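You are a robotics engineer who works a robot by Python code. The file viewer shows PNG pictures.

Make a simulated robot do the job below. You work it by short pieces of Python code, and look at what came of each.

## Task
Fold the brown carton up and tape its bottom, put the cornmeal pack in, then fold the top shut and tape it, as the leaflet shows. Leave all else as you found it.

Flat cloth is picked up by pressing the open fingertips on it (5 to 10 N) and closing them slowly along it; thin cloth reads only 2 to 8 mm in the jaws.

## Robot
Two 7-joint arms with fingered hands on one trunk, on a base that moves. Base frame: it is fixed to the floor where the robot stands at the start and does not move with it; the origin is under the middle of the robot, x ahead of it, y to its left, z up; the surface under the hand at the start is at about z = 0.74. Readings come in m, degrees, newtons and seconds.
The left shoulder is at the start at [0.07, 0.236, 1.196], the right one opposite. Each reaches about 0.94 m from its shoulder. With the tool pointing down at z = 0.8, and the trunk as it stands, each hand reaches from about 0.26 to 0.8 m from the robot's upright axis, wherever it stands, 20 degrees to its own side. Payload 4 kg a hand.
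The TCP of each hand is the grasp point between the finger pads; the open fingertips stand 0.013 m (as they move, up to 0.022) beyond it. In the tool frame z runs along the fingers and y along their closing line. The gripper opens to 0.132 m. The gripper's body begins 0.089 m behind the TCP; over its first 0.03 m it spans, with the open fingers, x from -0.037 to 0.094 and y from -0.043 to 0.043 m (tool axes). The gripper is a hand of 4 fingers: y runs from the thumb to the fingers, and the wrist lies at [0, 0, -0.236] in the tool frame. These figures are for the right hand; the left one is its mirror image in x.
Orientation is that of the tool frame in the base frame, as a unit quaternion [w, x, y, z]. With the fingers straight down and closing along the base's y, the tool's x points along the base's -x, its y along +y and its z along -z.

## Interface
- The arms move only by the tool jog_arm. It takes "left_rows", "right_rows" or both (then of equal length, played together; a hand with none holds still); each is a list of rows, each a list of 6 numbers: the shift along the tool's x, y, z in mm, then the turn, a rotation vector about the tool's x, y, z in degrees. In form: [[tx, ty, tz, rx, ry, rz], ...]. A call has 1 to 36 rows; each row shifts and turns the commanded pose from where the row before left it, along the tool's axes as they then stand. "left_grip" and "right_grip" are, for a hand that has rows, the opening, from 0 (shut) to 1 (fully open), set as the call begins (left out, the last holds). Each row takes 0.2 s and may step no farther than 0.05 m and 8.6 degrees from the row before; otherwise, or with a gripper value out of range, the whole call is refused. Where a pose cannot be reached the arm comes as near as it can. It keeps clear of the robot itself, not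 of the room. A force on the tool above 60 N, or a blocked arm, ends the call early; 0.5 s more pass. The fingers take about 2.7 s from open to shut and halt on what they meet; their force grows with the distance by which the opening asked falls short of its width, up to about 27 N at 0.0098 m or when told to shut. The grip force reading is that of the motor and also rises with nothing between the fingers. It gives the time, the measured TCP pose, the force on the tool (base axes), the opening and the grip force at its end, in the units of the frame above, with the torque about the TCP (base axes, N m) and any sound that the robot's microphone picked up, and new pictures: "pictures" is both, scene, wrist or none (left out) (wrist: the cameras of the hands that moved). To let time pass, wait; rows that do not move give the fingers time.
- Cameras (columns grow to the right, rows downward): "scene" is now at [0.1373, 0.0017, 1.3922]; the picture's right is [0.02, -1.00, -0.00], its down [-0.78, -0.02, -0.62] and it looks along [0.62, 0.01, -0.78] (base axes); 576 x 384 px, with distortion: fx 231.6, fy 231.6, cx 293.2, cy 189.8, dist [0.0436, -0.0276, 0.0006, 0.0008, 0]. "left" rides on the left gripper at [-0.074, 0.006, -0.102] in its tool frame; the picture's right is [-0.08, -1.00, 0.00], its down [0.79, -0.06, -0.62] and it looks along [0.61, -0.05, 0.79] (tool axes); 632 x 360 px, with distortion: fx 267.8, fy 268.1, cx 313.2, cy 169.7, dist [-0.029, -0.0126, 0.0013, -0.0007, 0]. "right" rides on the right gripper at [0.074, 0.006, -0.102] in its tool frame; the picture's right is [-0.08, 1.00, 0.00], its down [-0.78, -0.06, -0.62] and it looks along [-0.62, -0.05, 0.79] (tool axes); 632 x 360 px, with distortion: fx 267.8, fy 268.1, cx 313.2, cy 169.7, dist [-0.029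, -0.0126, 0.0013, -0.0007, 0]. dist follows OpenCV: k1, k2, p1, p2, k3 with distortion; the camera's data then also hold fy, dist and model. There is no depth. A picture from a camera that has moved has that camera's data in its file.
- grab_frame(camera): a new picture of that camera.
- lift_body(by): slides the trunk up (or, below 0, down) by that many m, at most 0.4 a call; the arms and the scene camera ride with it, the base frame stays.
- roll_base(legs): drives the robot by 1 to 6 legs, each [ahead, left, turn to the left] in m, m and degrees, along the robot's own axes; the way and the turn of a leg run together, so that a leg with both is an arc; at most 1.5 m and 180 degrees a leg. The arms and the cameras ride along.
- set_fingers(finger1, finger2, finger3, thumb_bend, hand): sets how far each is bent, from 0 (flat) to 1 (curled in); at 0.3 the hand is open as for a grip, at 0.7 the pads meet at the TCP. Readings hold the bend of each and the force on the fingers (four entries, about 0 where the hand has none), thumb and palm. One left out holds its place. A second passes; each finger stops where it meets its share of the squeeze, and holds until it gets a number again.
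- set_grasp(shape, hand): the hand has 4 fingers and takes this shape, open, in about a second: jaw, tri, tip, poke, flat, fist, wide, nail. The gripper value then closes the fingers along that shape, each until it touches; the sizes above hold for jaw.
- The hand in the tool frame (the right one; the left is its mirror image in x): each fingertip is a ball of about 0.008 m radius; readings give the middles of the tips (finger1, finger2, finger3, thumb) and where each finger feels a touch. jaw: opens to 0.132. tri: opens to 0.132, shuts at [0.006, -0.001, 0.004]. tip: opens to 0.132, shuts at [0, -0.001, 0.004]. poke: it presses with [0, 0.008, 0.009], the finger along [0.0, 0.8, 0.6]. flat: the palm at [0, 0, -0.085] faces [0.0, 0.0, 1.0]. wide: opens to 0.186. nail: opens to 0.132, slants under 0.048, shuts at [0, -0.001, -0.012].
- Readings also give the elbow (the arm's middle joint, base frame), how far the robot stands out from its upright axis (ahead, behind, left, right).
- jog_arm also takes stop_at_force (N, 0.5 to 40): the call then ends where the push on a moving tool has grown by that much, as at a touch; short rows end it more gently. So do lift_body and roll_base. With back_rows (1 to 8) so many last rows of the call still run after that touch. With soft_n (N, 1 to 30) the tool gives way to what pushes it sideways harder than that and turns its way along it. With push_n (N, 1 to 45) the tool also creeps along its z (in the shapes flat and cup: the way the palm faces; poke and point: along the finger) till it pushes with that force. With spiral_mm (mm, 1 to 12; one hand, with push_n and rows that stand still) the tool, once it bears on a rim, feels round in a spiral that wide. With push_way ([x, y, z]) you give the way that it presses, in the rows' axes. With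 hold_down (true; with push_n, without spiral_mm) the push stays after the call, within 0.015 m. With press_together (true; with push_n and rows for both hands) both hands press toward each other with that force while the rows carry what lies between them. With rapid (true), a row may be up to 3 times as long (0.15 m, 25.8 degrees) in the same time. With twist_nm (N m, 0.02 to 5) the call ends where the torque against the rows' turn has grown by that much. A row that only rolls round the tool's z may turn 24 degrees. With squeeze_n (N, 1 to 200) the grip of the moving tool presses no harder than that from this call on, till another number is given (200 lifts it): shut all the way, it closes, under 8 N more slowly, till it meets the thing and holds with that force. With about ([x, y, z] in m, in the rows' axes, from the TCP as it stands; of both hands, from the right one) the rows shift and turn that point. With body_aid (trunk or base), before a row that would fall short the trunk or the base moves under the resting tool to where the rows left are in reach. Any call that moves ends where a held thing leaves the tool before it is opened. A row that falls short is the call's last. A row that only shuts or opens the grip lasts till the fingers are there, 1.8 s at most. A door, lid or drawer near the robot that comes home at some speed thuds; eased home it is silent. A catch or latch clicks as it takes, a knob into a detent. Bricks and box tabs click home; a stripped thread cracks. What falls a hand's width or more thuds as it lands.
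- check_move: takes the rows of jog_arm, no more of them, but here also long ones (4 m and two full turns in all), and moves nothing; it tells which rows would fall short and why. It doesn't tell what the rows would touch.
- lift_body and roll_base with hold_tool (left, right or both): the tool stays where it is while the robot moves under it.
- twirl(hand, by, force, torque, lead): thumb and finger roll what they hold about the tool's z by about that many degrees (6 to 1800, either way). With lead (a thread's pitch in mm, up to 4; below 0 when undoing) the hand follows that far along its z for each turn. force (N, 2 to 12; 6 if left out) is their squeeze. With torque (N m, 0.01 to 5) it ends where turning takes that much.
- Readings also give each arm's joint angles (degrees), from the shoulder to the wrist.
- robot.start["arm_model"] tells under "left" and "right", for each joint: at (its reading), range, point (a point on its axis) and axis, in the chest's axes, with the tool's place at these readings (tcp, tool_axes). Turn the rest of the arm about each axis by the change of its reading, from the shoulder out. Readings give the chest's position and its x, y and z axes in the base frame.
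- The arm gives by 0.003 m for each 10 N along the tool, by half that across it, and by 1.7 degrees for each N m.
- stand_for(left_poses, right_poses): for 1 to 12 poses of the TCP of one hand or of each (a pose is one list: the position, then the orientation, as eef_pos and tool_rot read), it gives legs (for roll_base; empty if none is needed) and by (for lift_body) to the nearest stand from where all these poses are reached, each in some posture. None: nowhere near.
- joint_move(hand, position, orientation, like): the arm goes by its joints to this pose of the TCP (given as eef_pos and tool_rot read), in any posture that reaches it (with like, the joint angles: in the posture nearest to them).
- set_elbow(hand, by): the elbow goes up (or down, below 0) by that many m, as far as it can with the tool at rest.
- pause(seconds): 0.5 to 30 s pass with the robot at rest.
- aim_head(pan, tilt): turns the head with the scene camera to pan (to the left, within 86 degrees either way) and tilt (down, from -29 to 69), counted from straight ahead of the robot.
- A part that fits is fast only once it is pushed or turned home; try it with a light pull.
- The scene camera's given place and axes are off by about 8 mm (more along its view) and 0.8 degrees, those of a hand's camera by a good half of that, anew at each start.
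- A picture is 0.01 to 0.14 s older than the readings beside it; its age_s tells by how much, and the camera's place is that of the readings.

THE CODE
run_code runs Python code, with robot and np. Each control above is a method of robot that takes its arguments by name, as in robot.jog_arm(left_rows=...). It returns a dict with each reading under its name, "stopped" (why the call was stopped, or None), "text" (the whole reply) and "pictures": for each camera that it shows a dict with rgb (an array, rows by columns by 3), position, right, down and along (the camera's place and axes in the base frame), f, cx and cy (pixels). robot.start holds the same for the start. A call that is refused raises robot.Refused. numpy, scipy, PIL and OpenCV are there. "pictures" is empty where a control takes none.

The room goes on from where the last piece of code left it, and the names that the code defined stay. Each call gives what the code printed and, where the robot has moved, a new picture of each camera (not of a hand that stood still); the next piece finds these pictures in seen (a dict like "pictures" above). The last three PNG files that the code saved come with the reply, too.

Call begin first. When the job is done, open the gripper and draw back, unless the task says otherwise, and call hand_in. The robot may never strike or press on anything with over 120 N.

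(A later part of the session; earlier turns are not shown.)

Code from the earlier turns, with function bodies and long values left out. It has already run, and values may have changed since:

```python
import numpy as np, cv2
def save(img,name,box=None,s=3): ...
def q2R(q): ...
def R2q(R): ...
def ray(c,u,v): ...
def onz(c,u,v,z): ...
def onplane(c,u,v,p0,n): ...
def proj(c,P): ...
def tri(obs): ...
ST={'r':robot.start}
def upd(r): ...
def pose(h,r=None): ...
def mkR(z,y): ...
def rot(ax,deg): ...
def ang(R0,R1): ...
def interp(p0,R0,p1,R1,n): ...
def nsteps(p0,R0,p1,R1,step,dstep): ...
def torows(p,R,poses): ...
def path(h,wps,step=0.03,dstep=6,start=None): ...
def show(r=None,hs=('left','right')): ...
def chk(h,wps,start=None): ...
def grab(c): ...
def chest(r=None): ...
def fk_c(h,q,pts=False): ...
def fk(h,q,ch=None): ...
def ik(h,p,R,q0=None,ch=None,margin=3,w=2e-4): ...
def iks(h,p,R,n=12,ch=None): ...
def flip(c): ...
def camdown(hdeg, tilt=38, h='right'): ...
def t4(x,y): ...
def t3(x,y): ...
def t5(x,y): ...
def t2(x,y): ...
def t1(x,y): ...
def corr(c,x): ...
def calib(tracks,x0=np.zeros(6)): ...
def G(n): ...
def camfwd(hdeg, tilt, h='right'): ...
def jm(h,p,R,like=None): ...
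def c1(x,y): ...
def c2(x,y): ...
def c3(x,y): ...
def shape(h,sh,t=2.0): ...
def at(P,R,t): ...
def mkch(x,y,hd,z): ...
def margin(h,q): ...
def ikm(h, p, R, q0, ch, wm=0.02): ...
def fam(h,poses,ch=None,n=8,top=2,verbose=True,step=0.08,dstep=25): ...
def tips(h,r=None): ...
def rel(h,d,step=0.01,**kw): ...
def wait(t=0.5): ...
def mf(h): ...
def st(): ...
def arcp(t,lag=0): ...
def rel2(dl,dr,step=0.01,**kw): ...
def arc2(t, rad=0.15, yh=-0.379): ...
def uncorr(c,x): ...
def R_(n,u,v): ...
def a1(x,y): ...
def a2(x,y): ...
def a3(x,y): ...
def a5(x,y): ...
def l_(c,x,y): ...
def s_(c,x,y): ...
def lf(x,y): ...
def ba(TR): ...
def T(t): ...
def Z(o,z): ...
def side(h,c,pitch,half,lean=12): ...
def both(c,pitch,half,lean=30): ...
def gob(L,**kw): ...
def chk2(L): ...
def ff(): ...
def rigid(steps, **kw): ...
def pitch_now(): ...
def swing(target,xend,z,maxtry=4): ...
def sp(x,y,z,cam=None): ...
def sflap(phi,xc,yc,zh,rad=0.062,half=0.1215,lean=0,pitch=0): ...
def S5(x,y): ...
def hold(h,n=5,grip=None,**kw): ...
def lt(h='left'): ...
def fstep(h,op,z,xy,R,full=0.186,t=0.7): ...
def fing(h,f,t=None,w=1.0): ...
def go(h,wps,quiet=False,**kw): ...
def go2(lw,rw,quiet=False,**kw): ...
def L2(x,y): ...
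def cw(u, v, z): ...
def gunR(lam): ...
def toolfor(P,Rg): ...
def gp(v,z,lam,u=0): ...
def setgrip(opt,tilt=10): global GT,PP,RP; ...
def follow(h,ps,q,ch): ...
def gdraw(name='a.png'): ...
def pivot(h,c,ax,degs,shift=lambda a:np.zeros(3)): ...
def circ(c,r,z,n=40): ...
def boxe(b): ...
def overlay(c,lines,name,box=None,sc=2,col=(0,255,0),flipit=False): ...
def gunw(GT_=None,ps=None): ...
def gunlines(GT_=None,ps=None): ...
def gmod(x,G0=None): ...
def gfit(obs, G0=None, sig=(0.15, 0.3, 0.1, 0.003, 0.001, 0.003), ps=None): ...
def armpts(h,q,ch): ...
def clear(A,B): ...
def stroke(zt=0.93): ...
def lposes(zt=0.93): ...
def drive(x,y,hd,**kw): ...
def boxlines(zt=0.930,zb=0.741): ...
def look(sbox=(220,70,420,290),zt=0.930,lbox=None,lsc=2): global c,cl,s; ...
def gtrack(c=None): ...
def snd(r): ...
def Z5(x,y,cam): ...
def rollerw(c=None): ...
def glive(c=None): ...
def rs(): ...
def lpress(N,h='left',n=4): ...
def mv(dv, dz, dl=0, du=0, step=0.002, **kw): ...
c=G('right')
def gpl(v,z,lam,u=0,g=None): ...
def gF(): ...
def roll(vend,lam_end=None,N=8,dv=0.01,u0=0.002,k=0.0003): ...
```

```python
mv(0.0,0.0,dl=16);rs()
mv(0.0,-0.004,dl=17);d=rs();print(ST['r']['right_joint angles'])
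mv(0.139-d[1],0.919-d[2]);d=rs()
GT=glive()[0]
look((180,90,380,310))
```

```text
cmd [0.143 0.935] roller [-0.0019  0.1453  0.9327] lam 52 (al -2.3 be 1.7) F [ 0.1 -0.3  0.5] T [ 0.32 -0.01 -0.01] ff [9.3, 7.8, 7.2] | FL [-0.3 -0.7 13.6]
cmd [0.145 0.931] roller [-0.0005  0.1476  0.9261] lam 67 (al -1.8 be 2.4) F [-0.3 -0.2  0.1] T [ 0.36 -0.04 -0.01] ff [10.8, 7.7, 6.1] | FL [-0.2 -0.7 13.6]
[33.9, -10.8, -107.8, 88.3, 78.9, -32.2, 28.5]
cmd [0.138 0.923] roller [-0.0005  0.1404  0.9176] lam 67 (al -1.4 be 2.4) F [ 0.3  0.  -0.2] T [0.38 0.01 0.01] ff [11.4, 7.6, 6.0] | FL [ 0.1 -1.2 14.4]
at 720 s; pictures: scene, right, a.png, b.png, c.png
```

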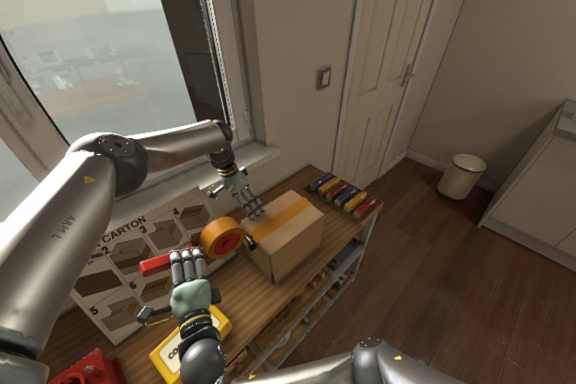

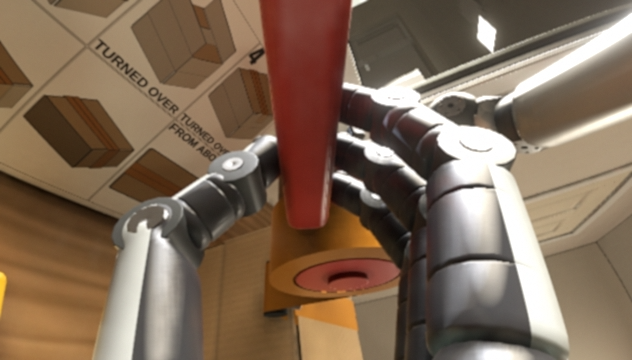

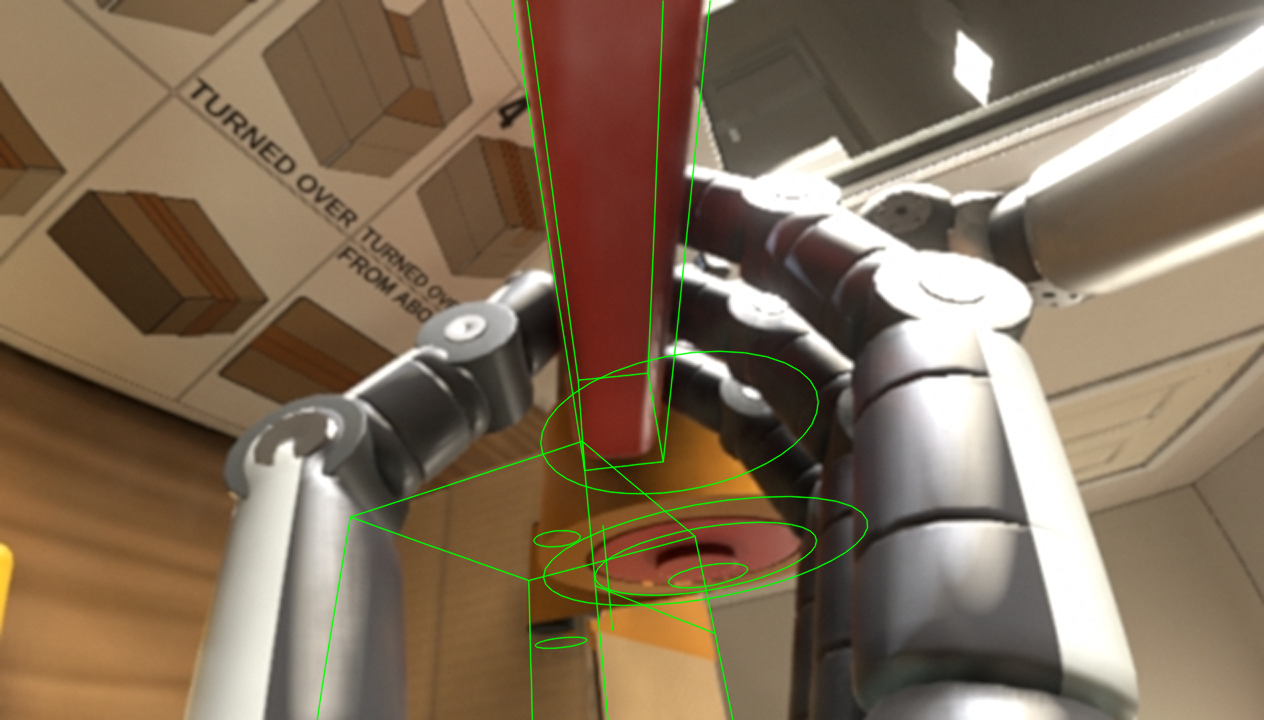

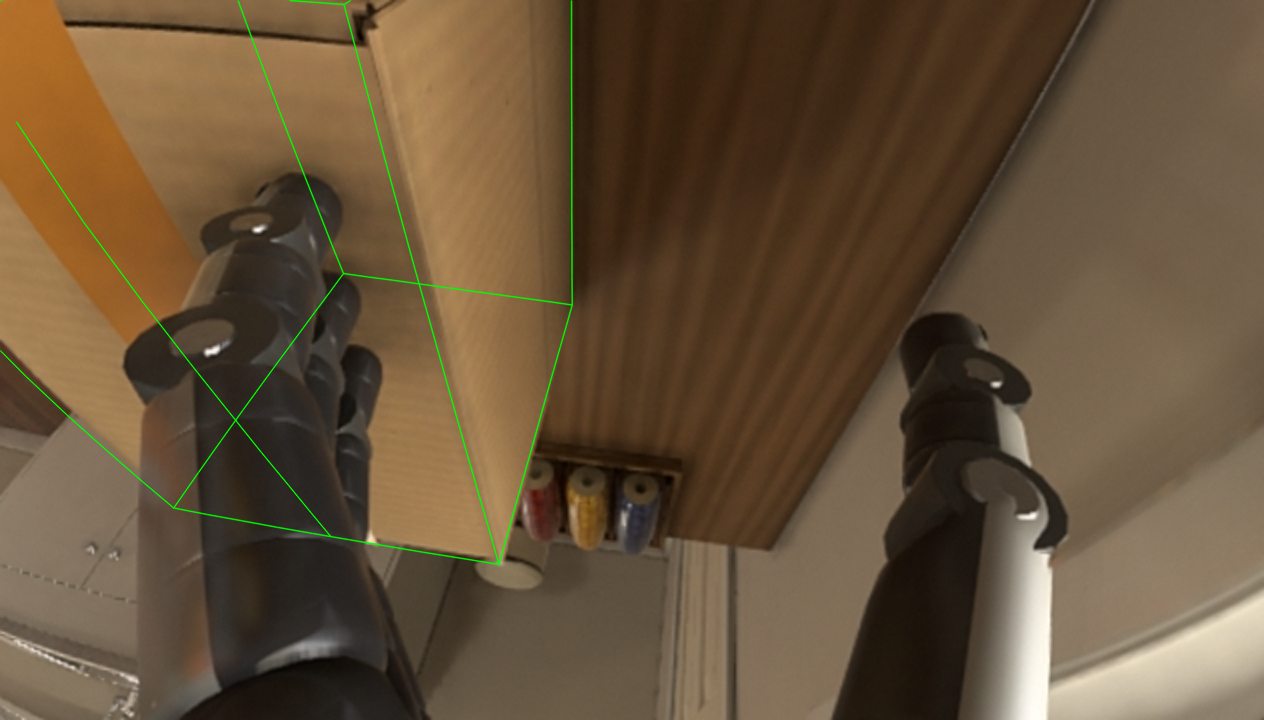

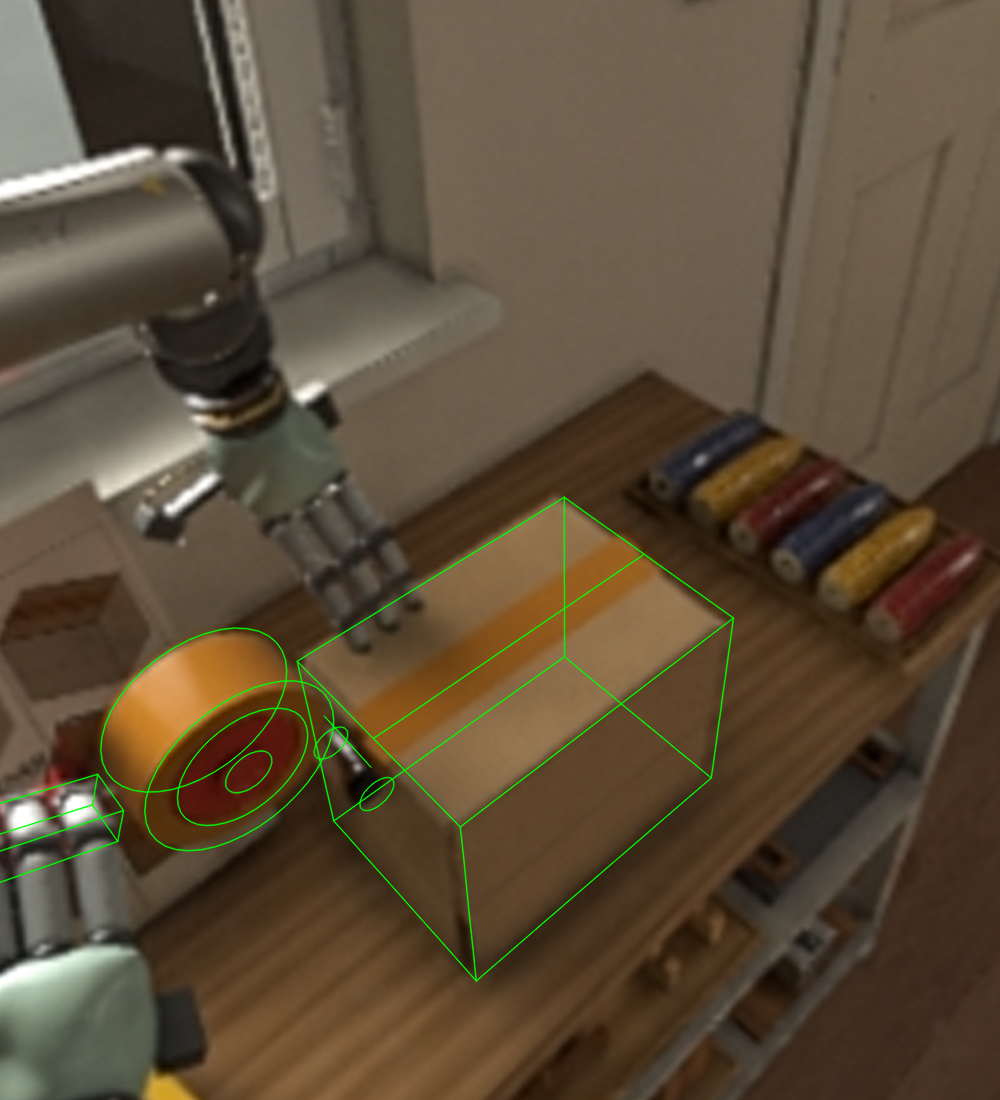

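```python
def wall(zend,sgn,N=6,dz=0.008,k=0.0006):
    # sgn=+1: left wall (push toward -v); rolls toward zend
    d=rs()
    for i in range(14):
        F=gF();f=sgn*F[1]
        s=0 if f<N-2 else float(np.clip(zend-d[2],-dz,dz))
        if abs(zend-d[2])<0.003 and f>=N-2: break
        r=mv(sgn*float(np.clip((f-N)*k,-0.003,0.002)),s);d=rs()
        if r['stopped'] or abs(glive()[2])>14: print('halt');break
wall(0.895,1)
GT=glive()[0];print(ST['r']['right_joint angles'])
look((180,90,380,310))
```

```text
cmd [0.14  0.918] roller [0.0009 0.1403 0.9178] lam 67 (al -1.0 be 2.4) F [-0.2  0.   0.1] T [ 0.35 -0.    0.  ] ff [11.3, 7.6, 6.0] | FL [-0.2 -1.  14. ]
cmd [0.137 0.919] roller [0.0006 0.1371 0.9186] lam 67 (al -1.4 be 2.4) F [-0.2 -0.1 -0.1] T [ 0.37 -0.   -0.01] ff [11.3, 7.7, 5.9] | FL [-0.  -0.9 12.8]
cmd [0.134 0.917] roller [0.001  0.1345 0.9156] lam 67 (al -1.3 be 2.7) F [-0.4  1.1 -0.1] T [ 0.43 -0.   -0.02] ff [11.8, 7.9, 5.2] | FL [-0.1 -1.  13.4]
cmd [0.13  0.916] roller [0.0021 0.1342 0.9097] lam 65 (al -1.1 be 4.4) F [-0.   2.3  0.6] T [0.58 0.04 0.05] ff [12.8, 8.2, 4.5] | FL [-0.4 -1.2 13.8]
cmd [0.128 0.918] roller [0.003  0.1337 0.9105] lam 65 (al -1.4 be 5.1) F [-0.2  1.8 -0.3] T [0.62 0.   0.01] ff [13.2, 8.5, 4.2] | FL [ 0.  -1.4 13.4]
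cmd [0.127 0.918] roller [0.0024 0.1333 0.9094] lam 64 (al -1.4 be 5.4) F [0.2 3.5 0.3] T [ 0.69  0.   -0.01] ff [13.7, 8.7, 4.0] | FL [ 0.2 -1.2 13.8]
cmd [0.125 0.919] roller [0.0056 0.1325 0.9076] lam 63 (al -1.3 be 6.4) F [0.4 3.  0.5] T [0.73 0.03 0.06] ff [13.7, 8.9, 3.2] | FL [-0.6 -1.  13.3]
cmd [0.124 0.918] roller [0.0048 0.133  0.9055] lam 63 (al -1.2 be 6.8) F [-0.   3.2  0.5] T [ 0.72 -0.02  0.04] ff [14.0, 9.0, 3.2] | FL [-0.2 -1.8 13.2]
   SOUND heard rip
cmd [0.122 0.918] roller [0.0052 0.1321 0.9033] lam 62 (al -1.2 be 7.5) F [-0.   4.   0.4] T [0.81 0.02 0.01] ff [15.6, 8.8, 2.9] | FL [ 0.2 -1.4 13.6]
   SOUND heard rip
cmd [0.122 0.909] roller [0.0046 0.1323 0.8937] lam 62 (al -1.1 be 7.8) F [0.1 3.5 0.5] T [ 0.83 -0.    0.  ] ff [15.5, 8.9, 2.4] | FL [ 0.5 -0.8 13.4]
cmd [0.121 0.91 ] roller [0.004  0.1317 0.8941] lam 62 (al -1.1 be 7.8) F [0.1 4.3 0.4] T [ 0.84 -0.02  0.05] ff [16.1, 8.8, 2.3] | FL [-0.2 -0.9 13.4]
[26.1, -5.0, -97.4, 91.1, 68.0, -23.4, 27.7]
at 733 s; pictures: scene, right, a.png, b.png, c.png
```

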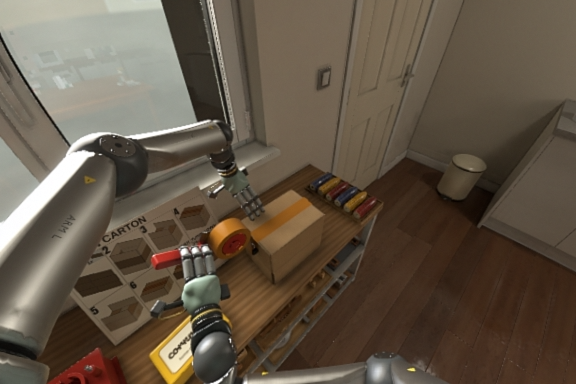

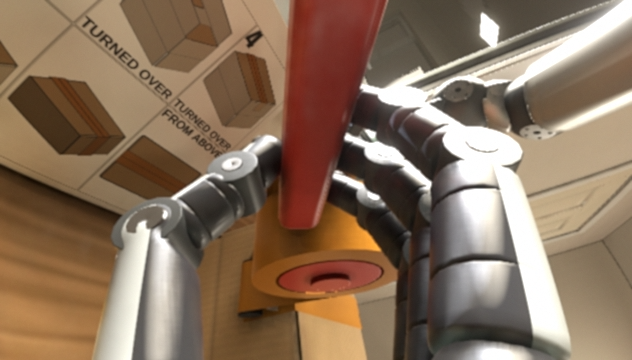

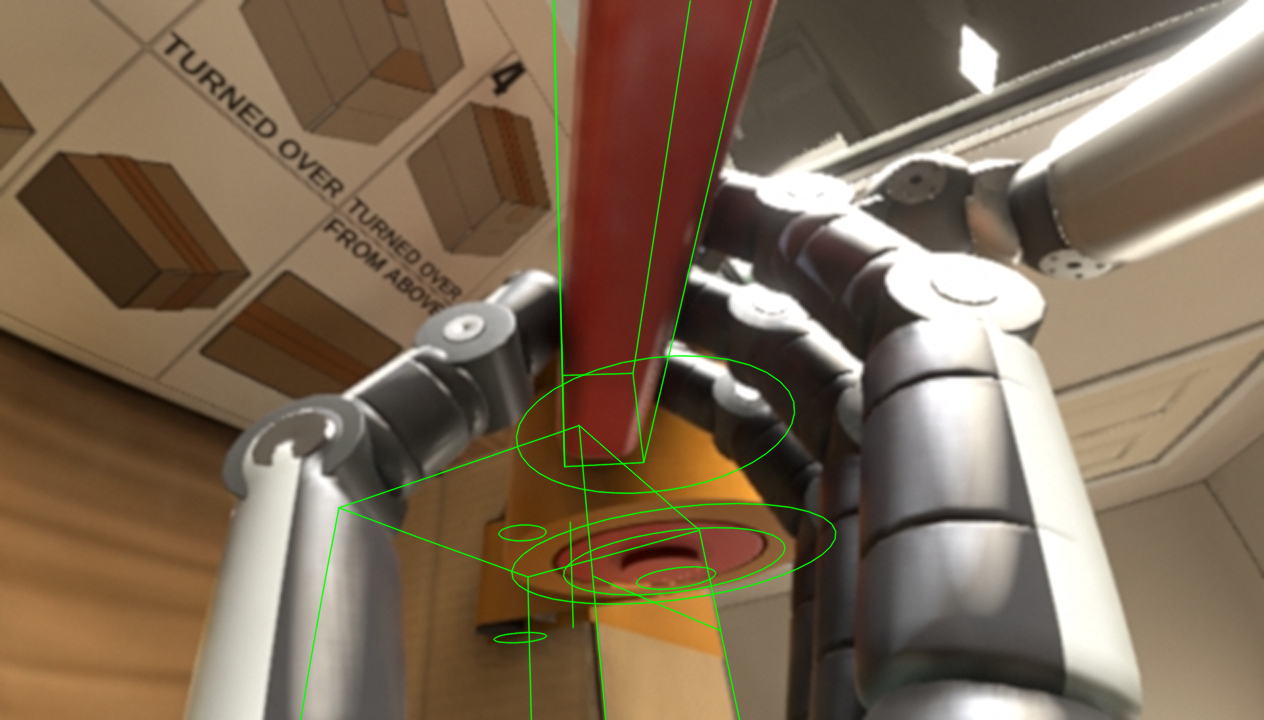

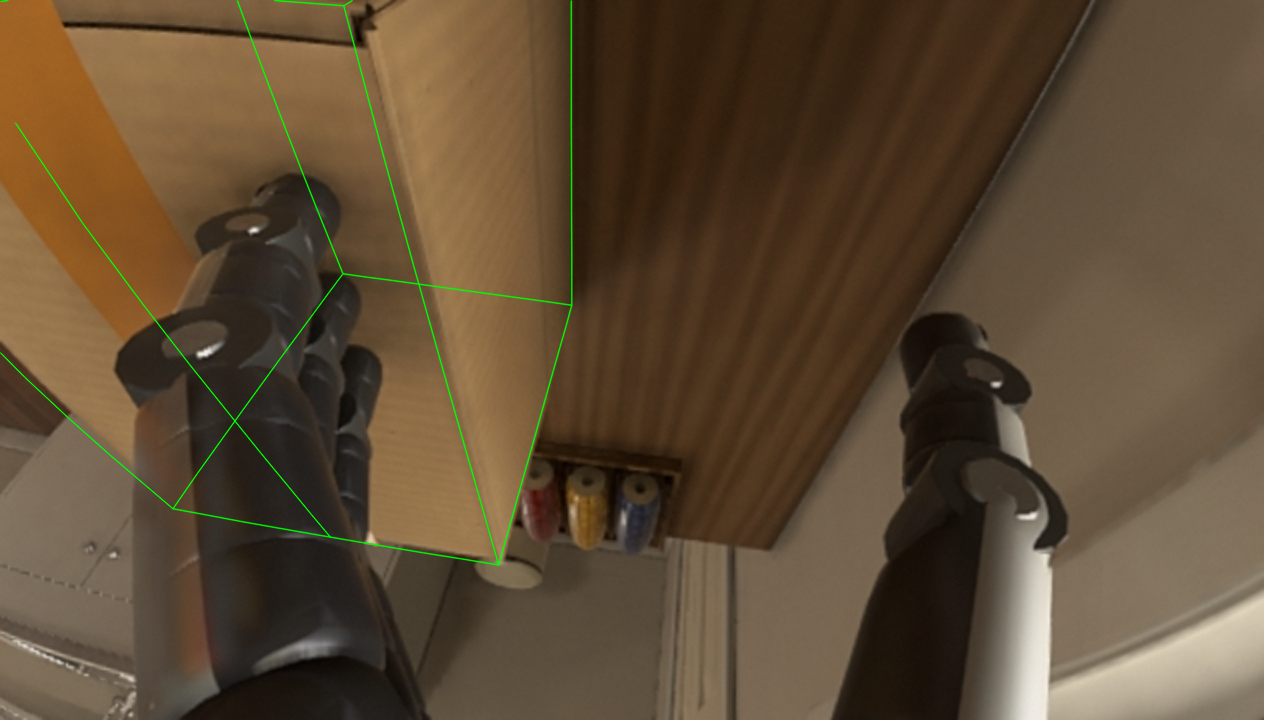

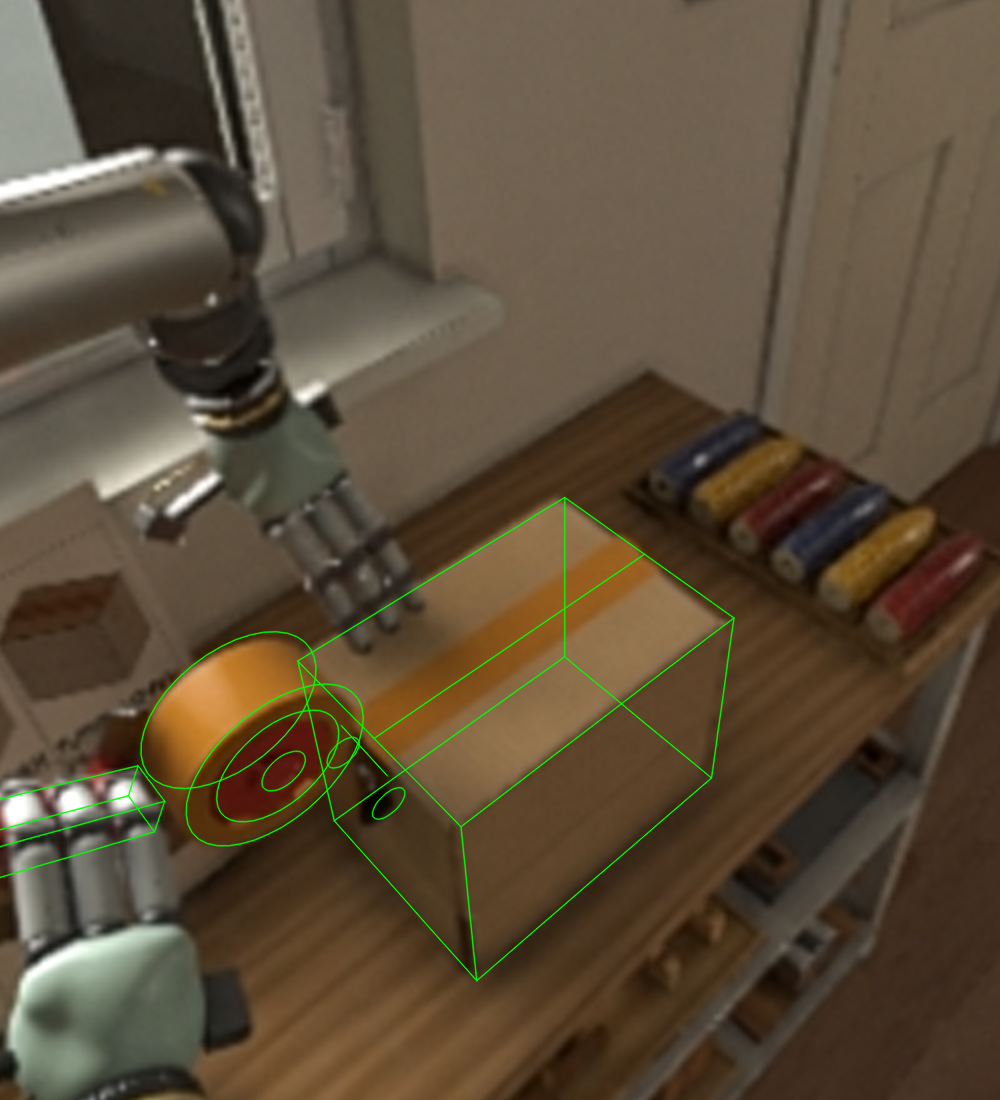

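```python
mv(-0.0005,-0.002,dl=4);rs()
wall(0.880,1,N=6.3)
GT=glive()[0];print(ST['r']['right_joint angles'])
look((180,90,380,310))
save(c['rgb'],'b.png',(180,220,400,360),6)
```

```text
cmd [0.131 0.893] roller [0.0041 0.1312 0.893 ] lam 66 (al -1.1 be 7.8) F [ 0.2  4.5 -0.2] T [ 0.88 -0.    0.01] ff [17.1, 8.5, 1.6] | FL [ 0.  -1.6 13.4]
cmd [0.131 0.893] roller [0.0041 0.1312 0.8931] lam 66 (al -1.1 be 7.8) F [ 0.3  4.  -0.2] T [ 0.93 -0.01  0.01] ff [17.1, 8.4, 1.6] | FL [ 0.1 -1.6 13.8]
cmd [0.13  0.892] roller [0.004  0.1301 0.8918] lam 65 (al -1.5 be 7.8) F [0.4 4.9 0.3] T [ 0.92 -0.01 -0.04] ff [17.3, 8.5, 1.2] | FL [ 0.3 -1.6 13.2]
cmd [0.129 0.883] roller [0.003  0.1289 0.8833] lam 65 (al -1.5 be 7.8) F [0.3 5.7 0.5] T [ 0.93 -0.03 -0.01] ff [17.8, 8.9, 1.1] | FL [ 0.1 -1.3 13.4]
cmd [0.128 0.88 ] roller [0.0043 0.1281 0.8801] lam 65 (al -1.5 be 7.8) F [-0.2  5.5  0.6] T [ 0.98 -0.01 -0.04] ff [18.3, 8.7, 1.0] | FL [-0.2 -2.  12.9]
[24.9, -5.5, -98.6, 85.9, 67.6, -19.7, 28.1]
at 739 s; pictures: scene, right, a.png, c.png, b.png
```

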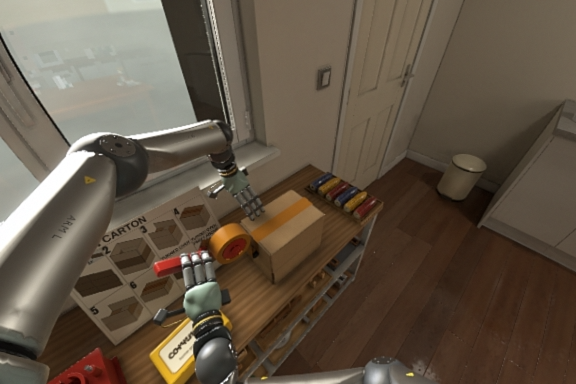

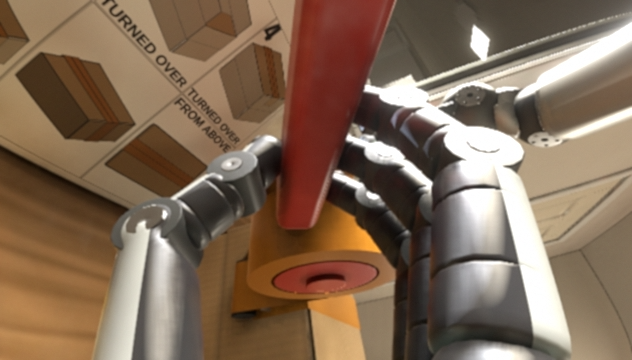

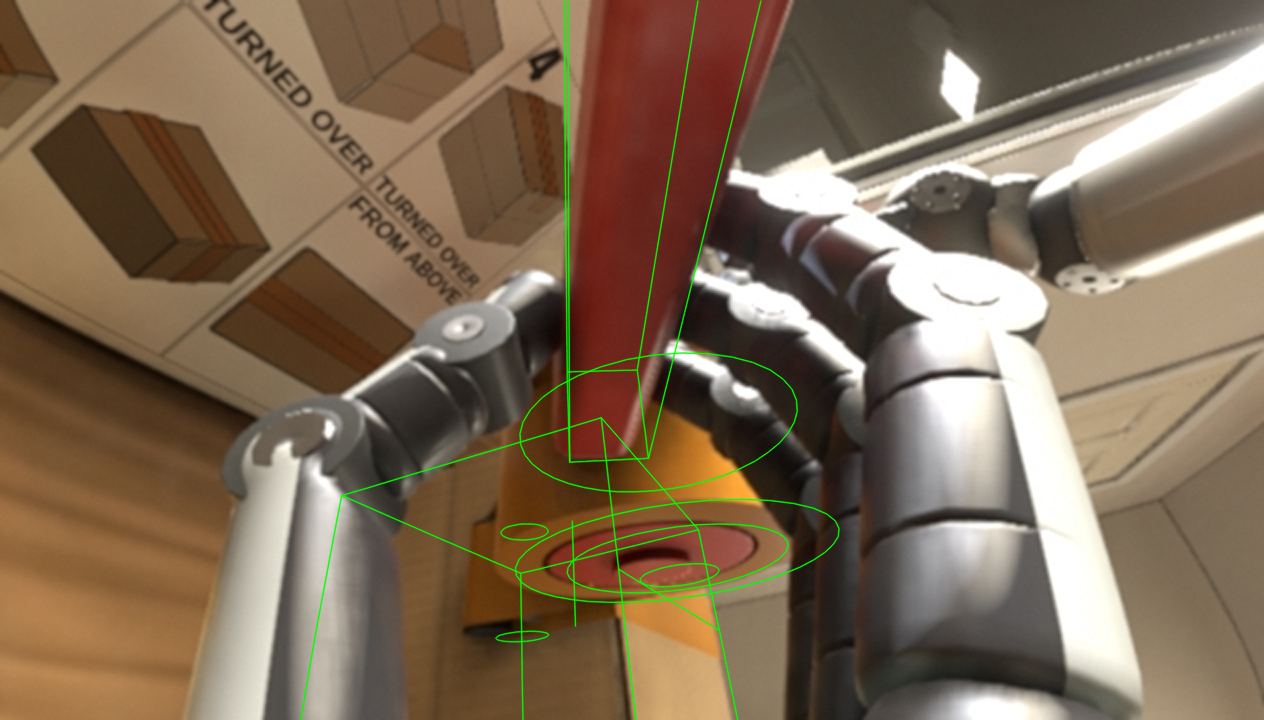

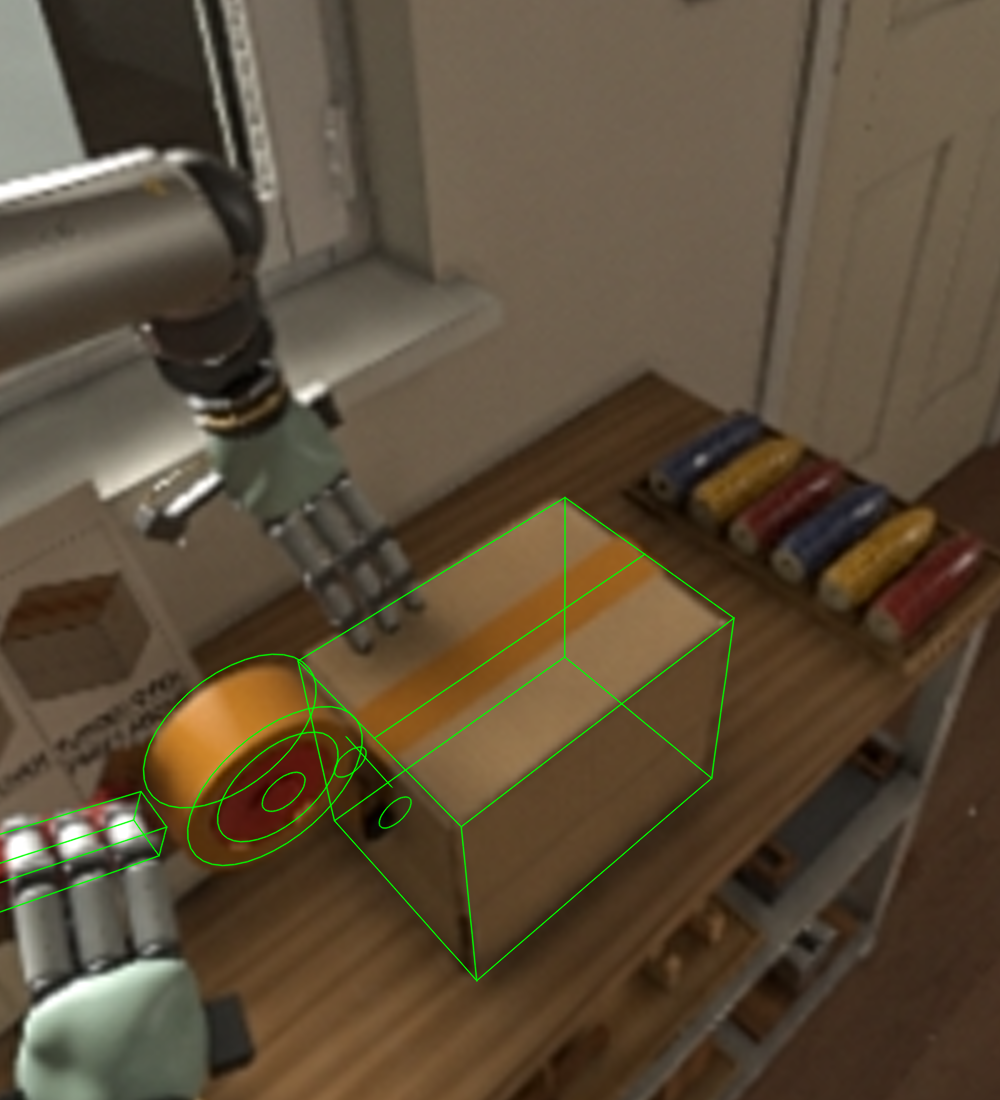

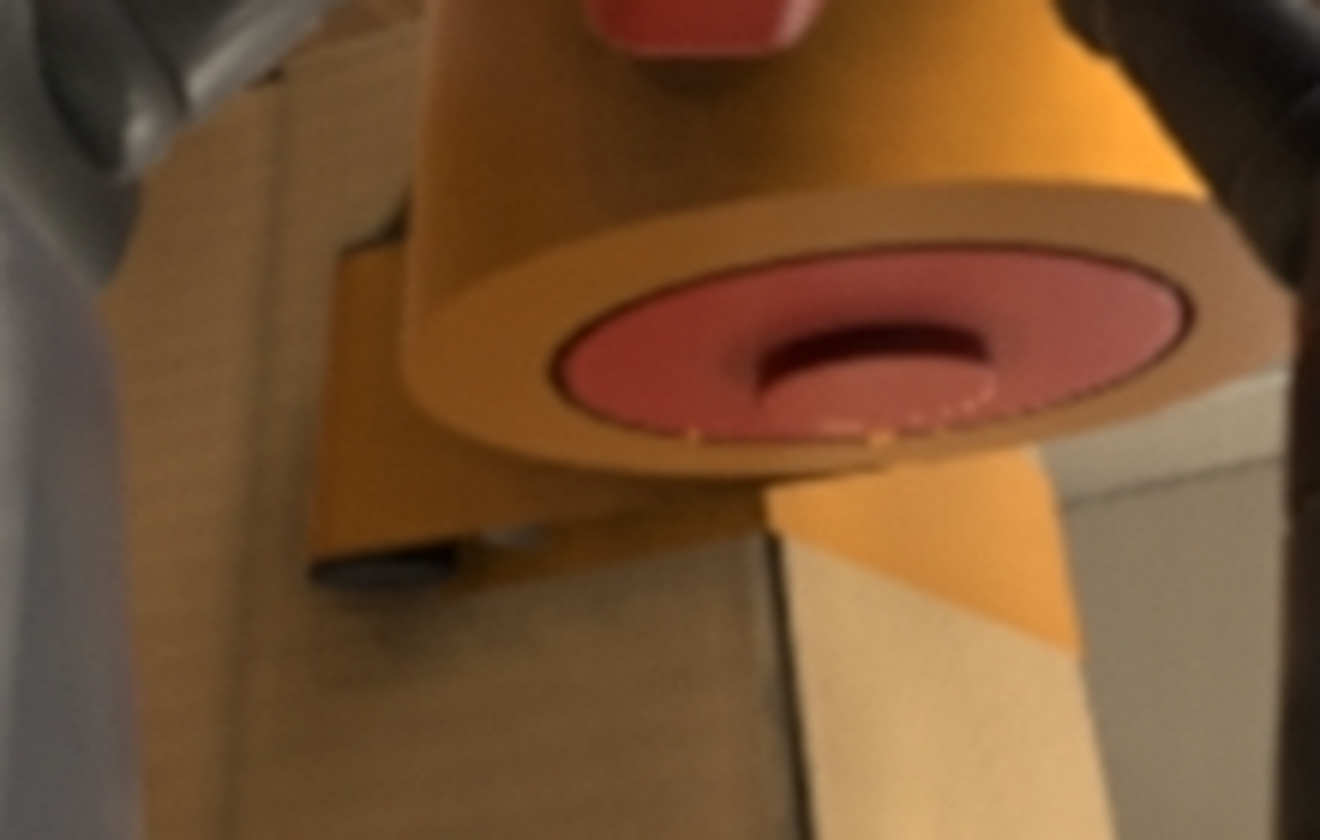

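```python
def gtrack(c=None):
    c=c or grab('right');im=c['rgb'].astype(float)
    sub=im[236:325,245:410];m=(sub[...,0]>1.9*sub[...,1])&(sub[...,0]>35)&(sub[...,2]>0.55*sub[...,1])
    n,lab,stt,cen=cv2.connectedComponentsWithStats(m.astype(np.uint8));k=1+np.argmax(stt[1:,4]) if n>1 else 0
    x,y,w,h,a=stt[k];return 'hub left %d bottom %d area %d'%(x+245,y+h+236,a)
print(gtrack());rs()
mv(0.006,-0.010);rs()
mv(0.004,-0.008,dl=-8);rs()
mv(0.001,-0.002,dl=-8);rs()
GT=glive()[0];print(ST['r']['right_joint angles'])
look((180,90,380,310))
save(c['rgb'],'b.png',(180,220,400,360),6)
```

```text
hub left 274 bottom 293 area 1952
cmd [0.128 0.88 ] roller [0.0062 0.1314 0.8753] lam 64 (al -1.3 be 9.5) F [-0.3  5.7  0.9] T [ 1.   -0.03 -0.02] ff [18.3, 8.7, 1.1] | FL [ 0.  -1.9 12.9]
cmd [0.133 0.873] roller [0.0047 0.1328 0.8728] lam 66 (al -1.1 be 7.8) F [0.3 2.9 0.4] T [ 0.67  0.01 -0.05] ff [15.3, 8.1, 1.7] | FL [-0.4 -1.4 13.1]
cmd [0.135 0.865] roller [0.0081 0.1321 0.8685] lam 59 (al 0.0 be 6.8) F [ 0.3  1.  -0.3] T [0.53 0.02 0.02] ff [14.5, 7.6, 2.1] | FL [-0.2 -0.4 13.2]
cmd [0.136 0.865] roller [0.0089 0.1308 0.8693] lam 52 (al 0.3 be 6.1) F [-0.   0.5  0.1] T [ 0.44  0.03 -0.01] ff [13.6, 7.2, 3.0] | FL [-0.3 -0.5 13.3]
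[26.5, -2.3, -94.3, 95.0, 65.1, -27.2, 37.4]
at 746 s; pictures: scene, right, a.png, c.png, b.png
```

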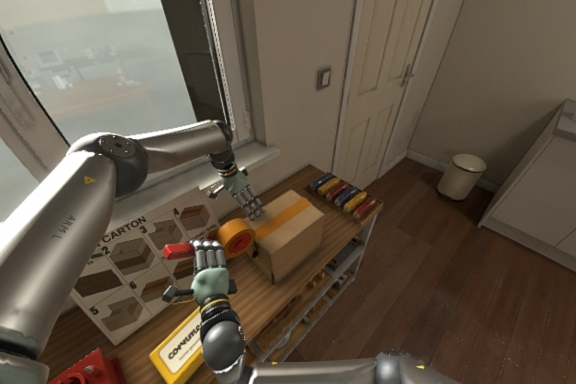

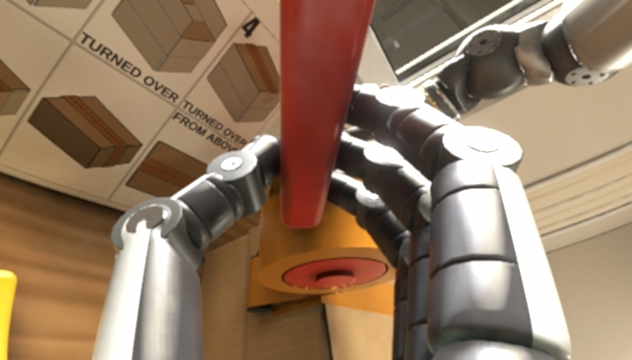

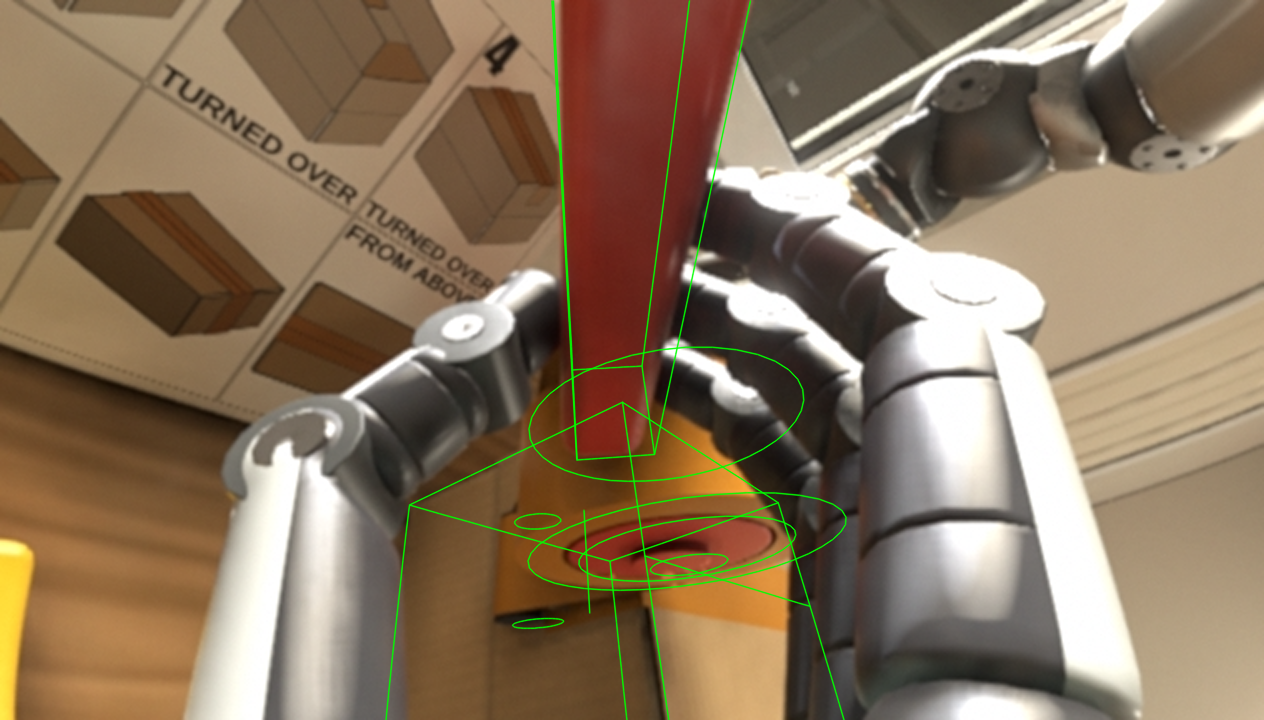

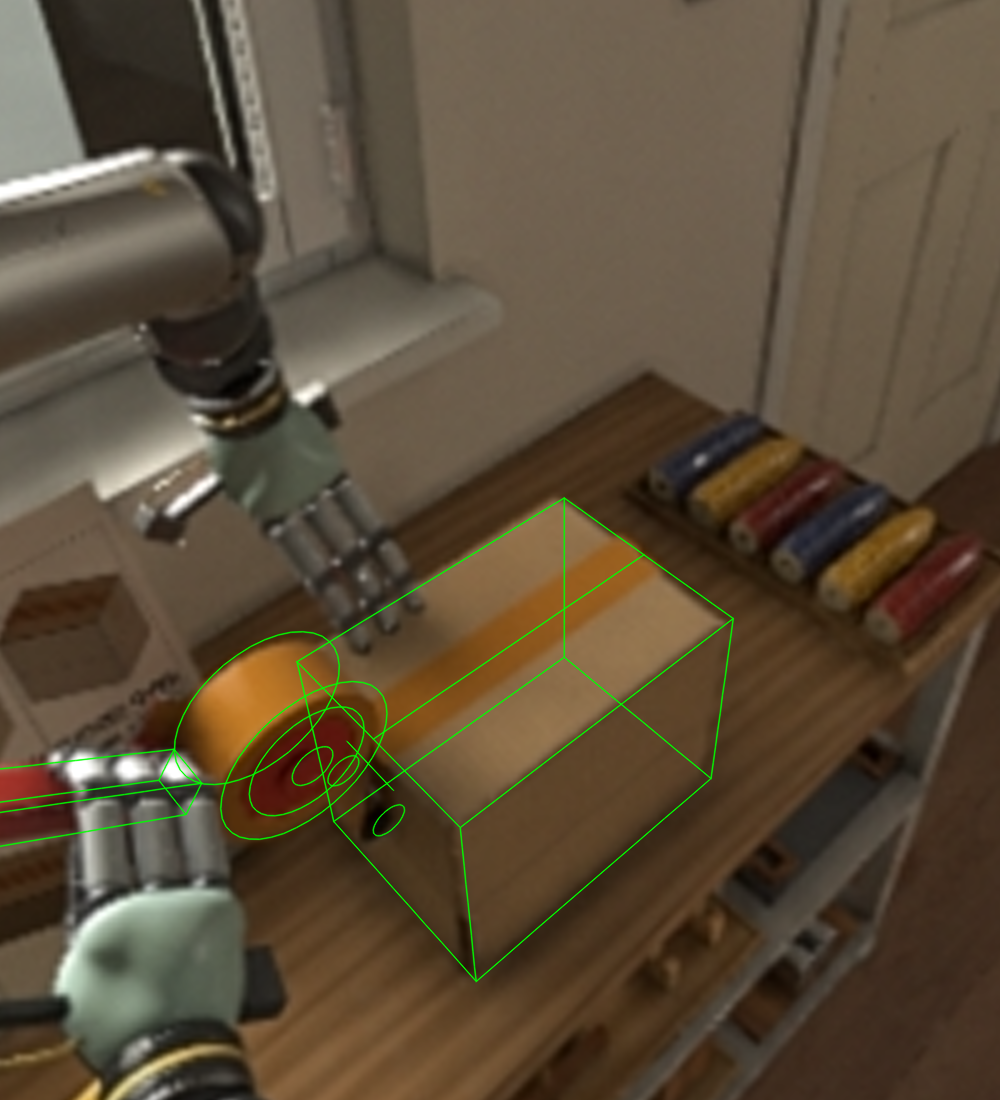

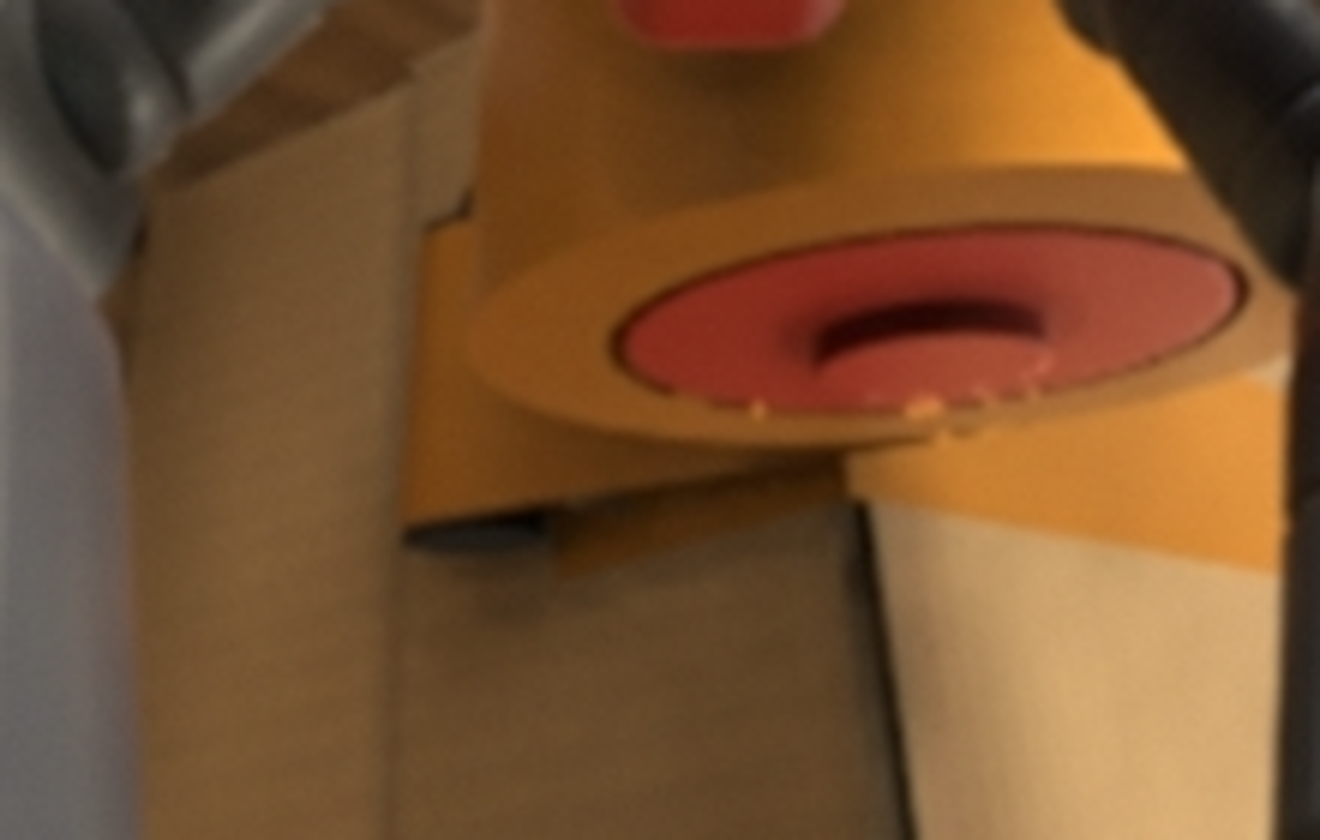

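```python
for k in range(4):
    r=mv(0.0,0.0,dl=-5);d=rs()
    if abs(gF()[1])>4 or abs(gF()[2])>4 or 'heard' in r['text']: break
GT=glive()[0];print(ST['r']['right_joint angles'])
look((180,90,380,310))
save(c['rgb'],'b.png',(180,220,400,360),6)
```

```text
cmd [0.132 0.868] roller [0.0086 0.1315 0.8676] lam 47 (al 0.3 be 6.1) F [-0.2  0.6  0.3] T [ 0.41 -0.02 -0.01] ff [13.7, 7.0, 3.2] | FL [ 0.2 -0.6 13.5]
cmd [0.131 0.868] roller [0.0081 0.1312 0.8681] lam 42 (al 0.3 be 6.1) F [-0.   2.   0.6] T [0.46 0.03 0.  ] ff [14.4, 7.0, 3.1] | FL [-0.  -1.3 13.7]
cmd [0.135 0.871] roller [0.0078 0.1378 0.8689] lam 36 (al 0.1 be 7.1) F [1.2 7.4 6.3] T [ 0.54 -0.09  0.  ] ff [14.3, 7.1, 2.7] | FL [-0.6 -1.9 13.3]
[28.3, 2.8, -86.8, 105.0, 58.4, -36.1, 49.5]
at 752 s; pictures: scene, right, a.png, c.png, b.png
```

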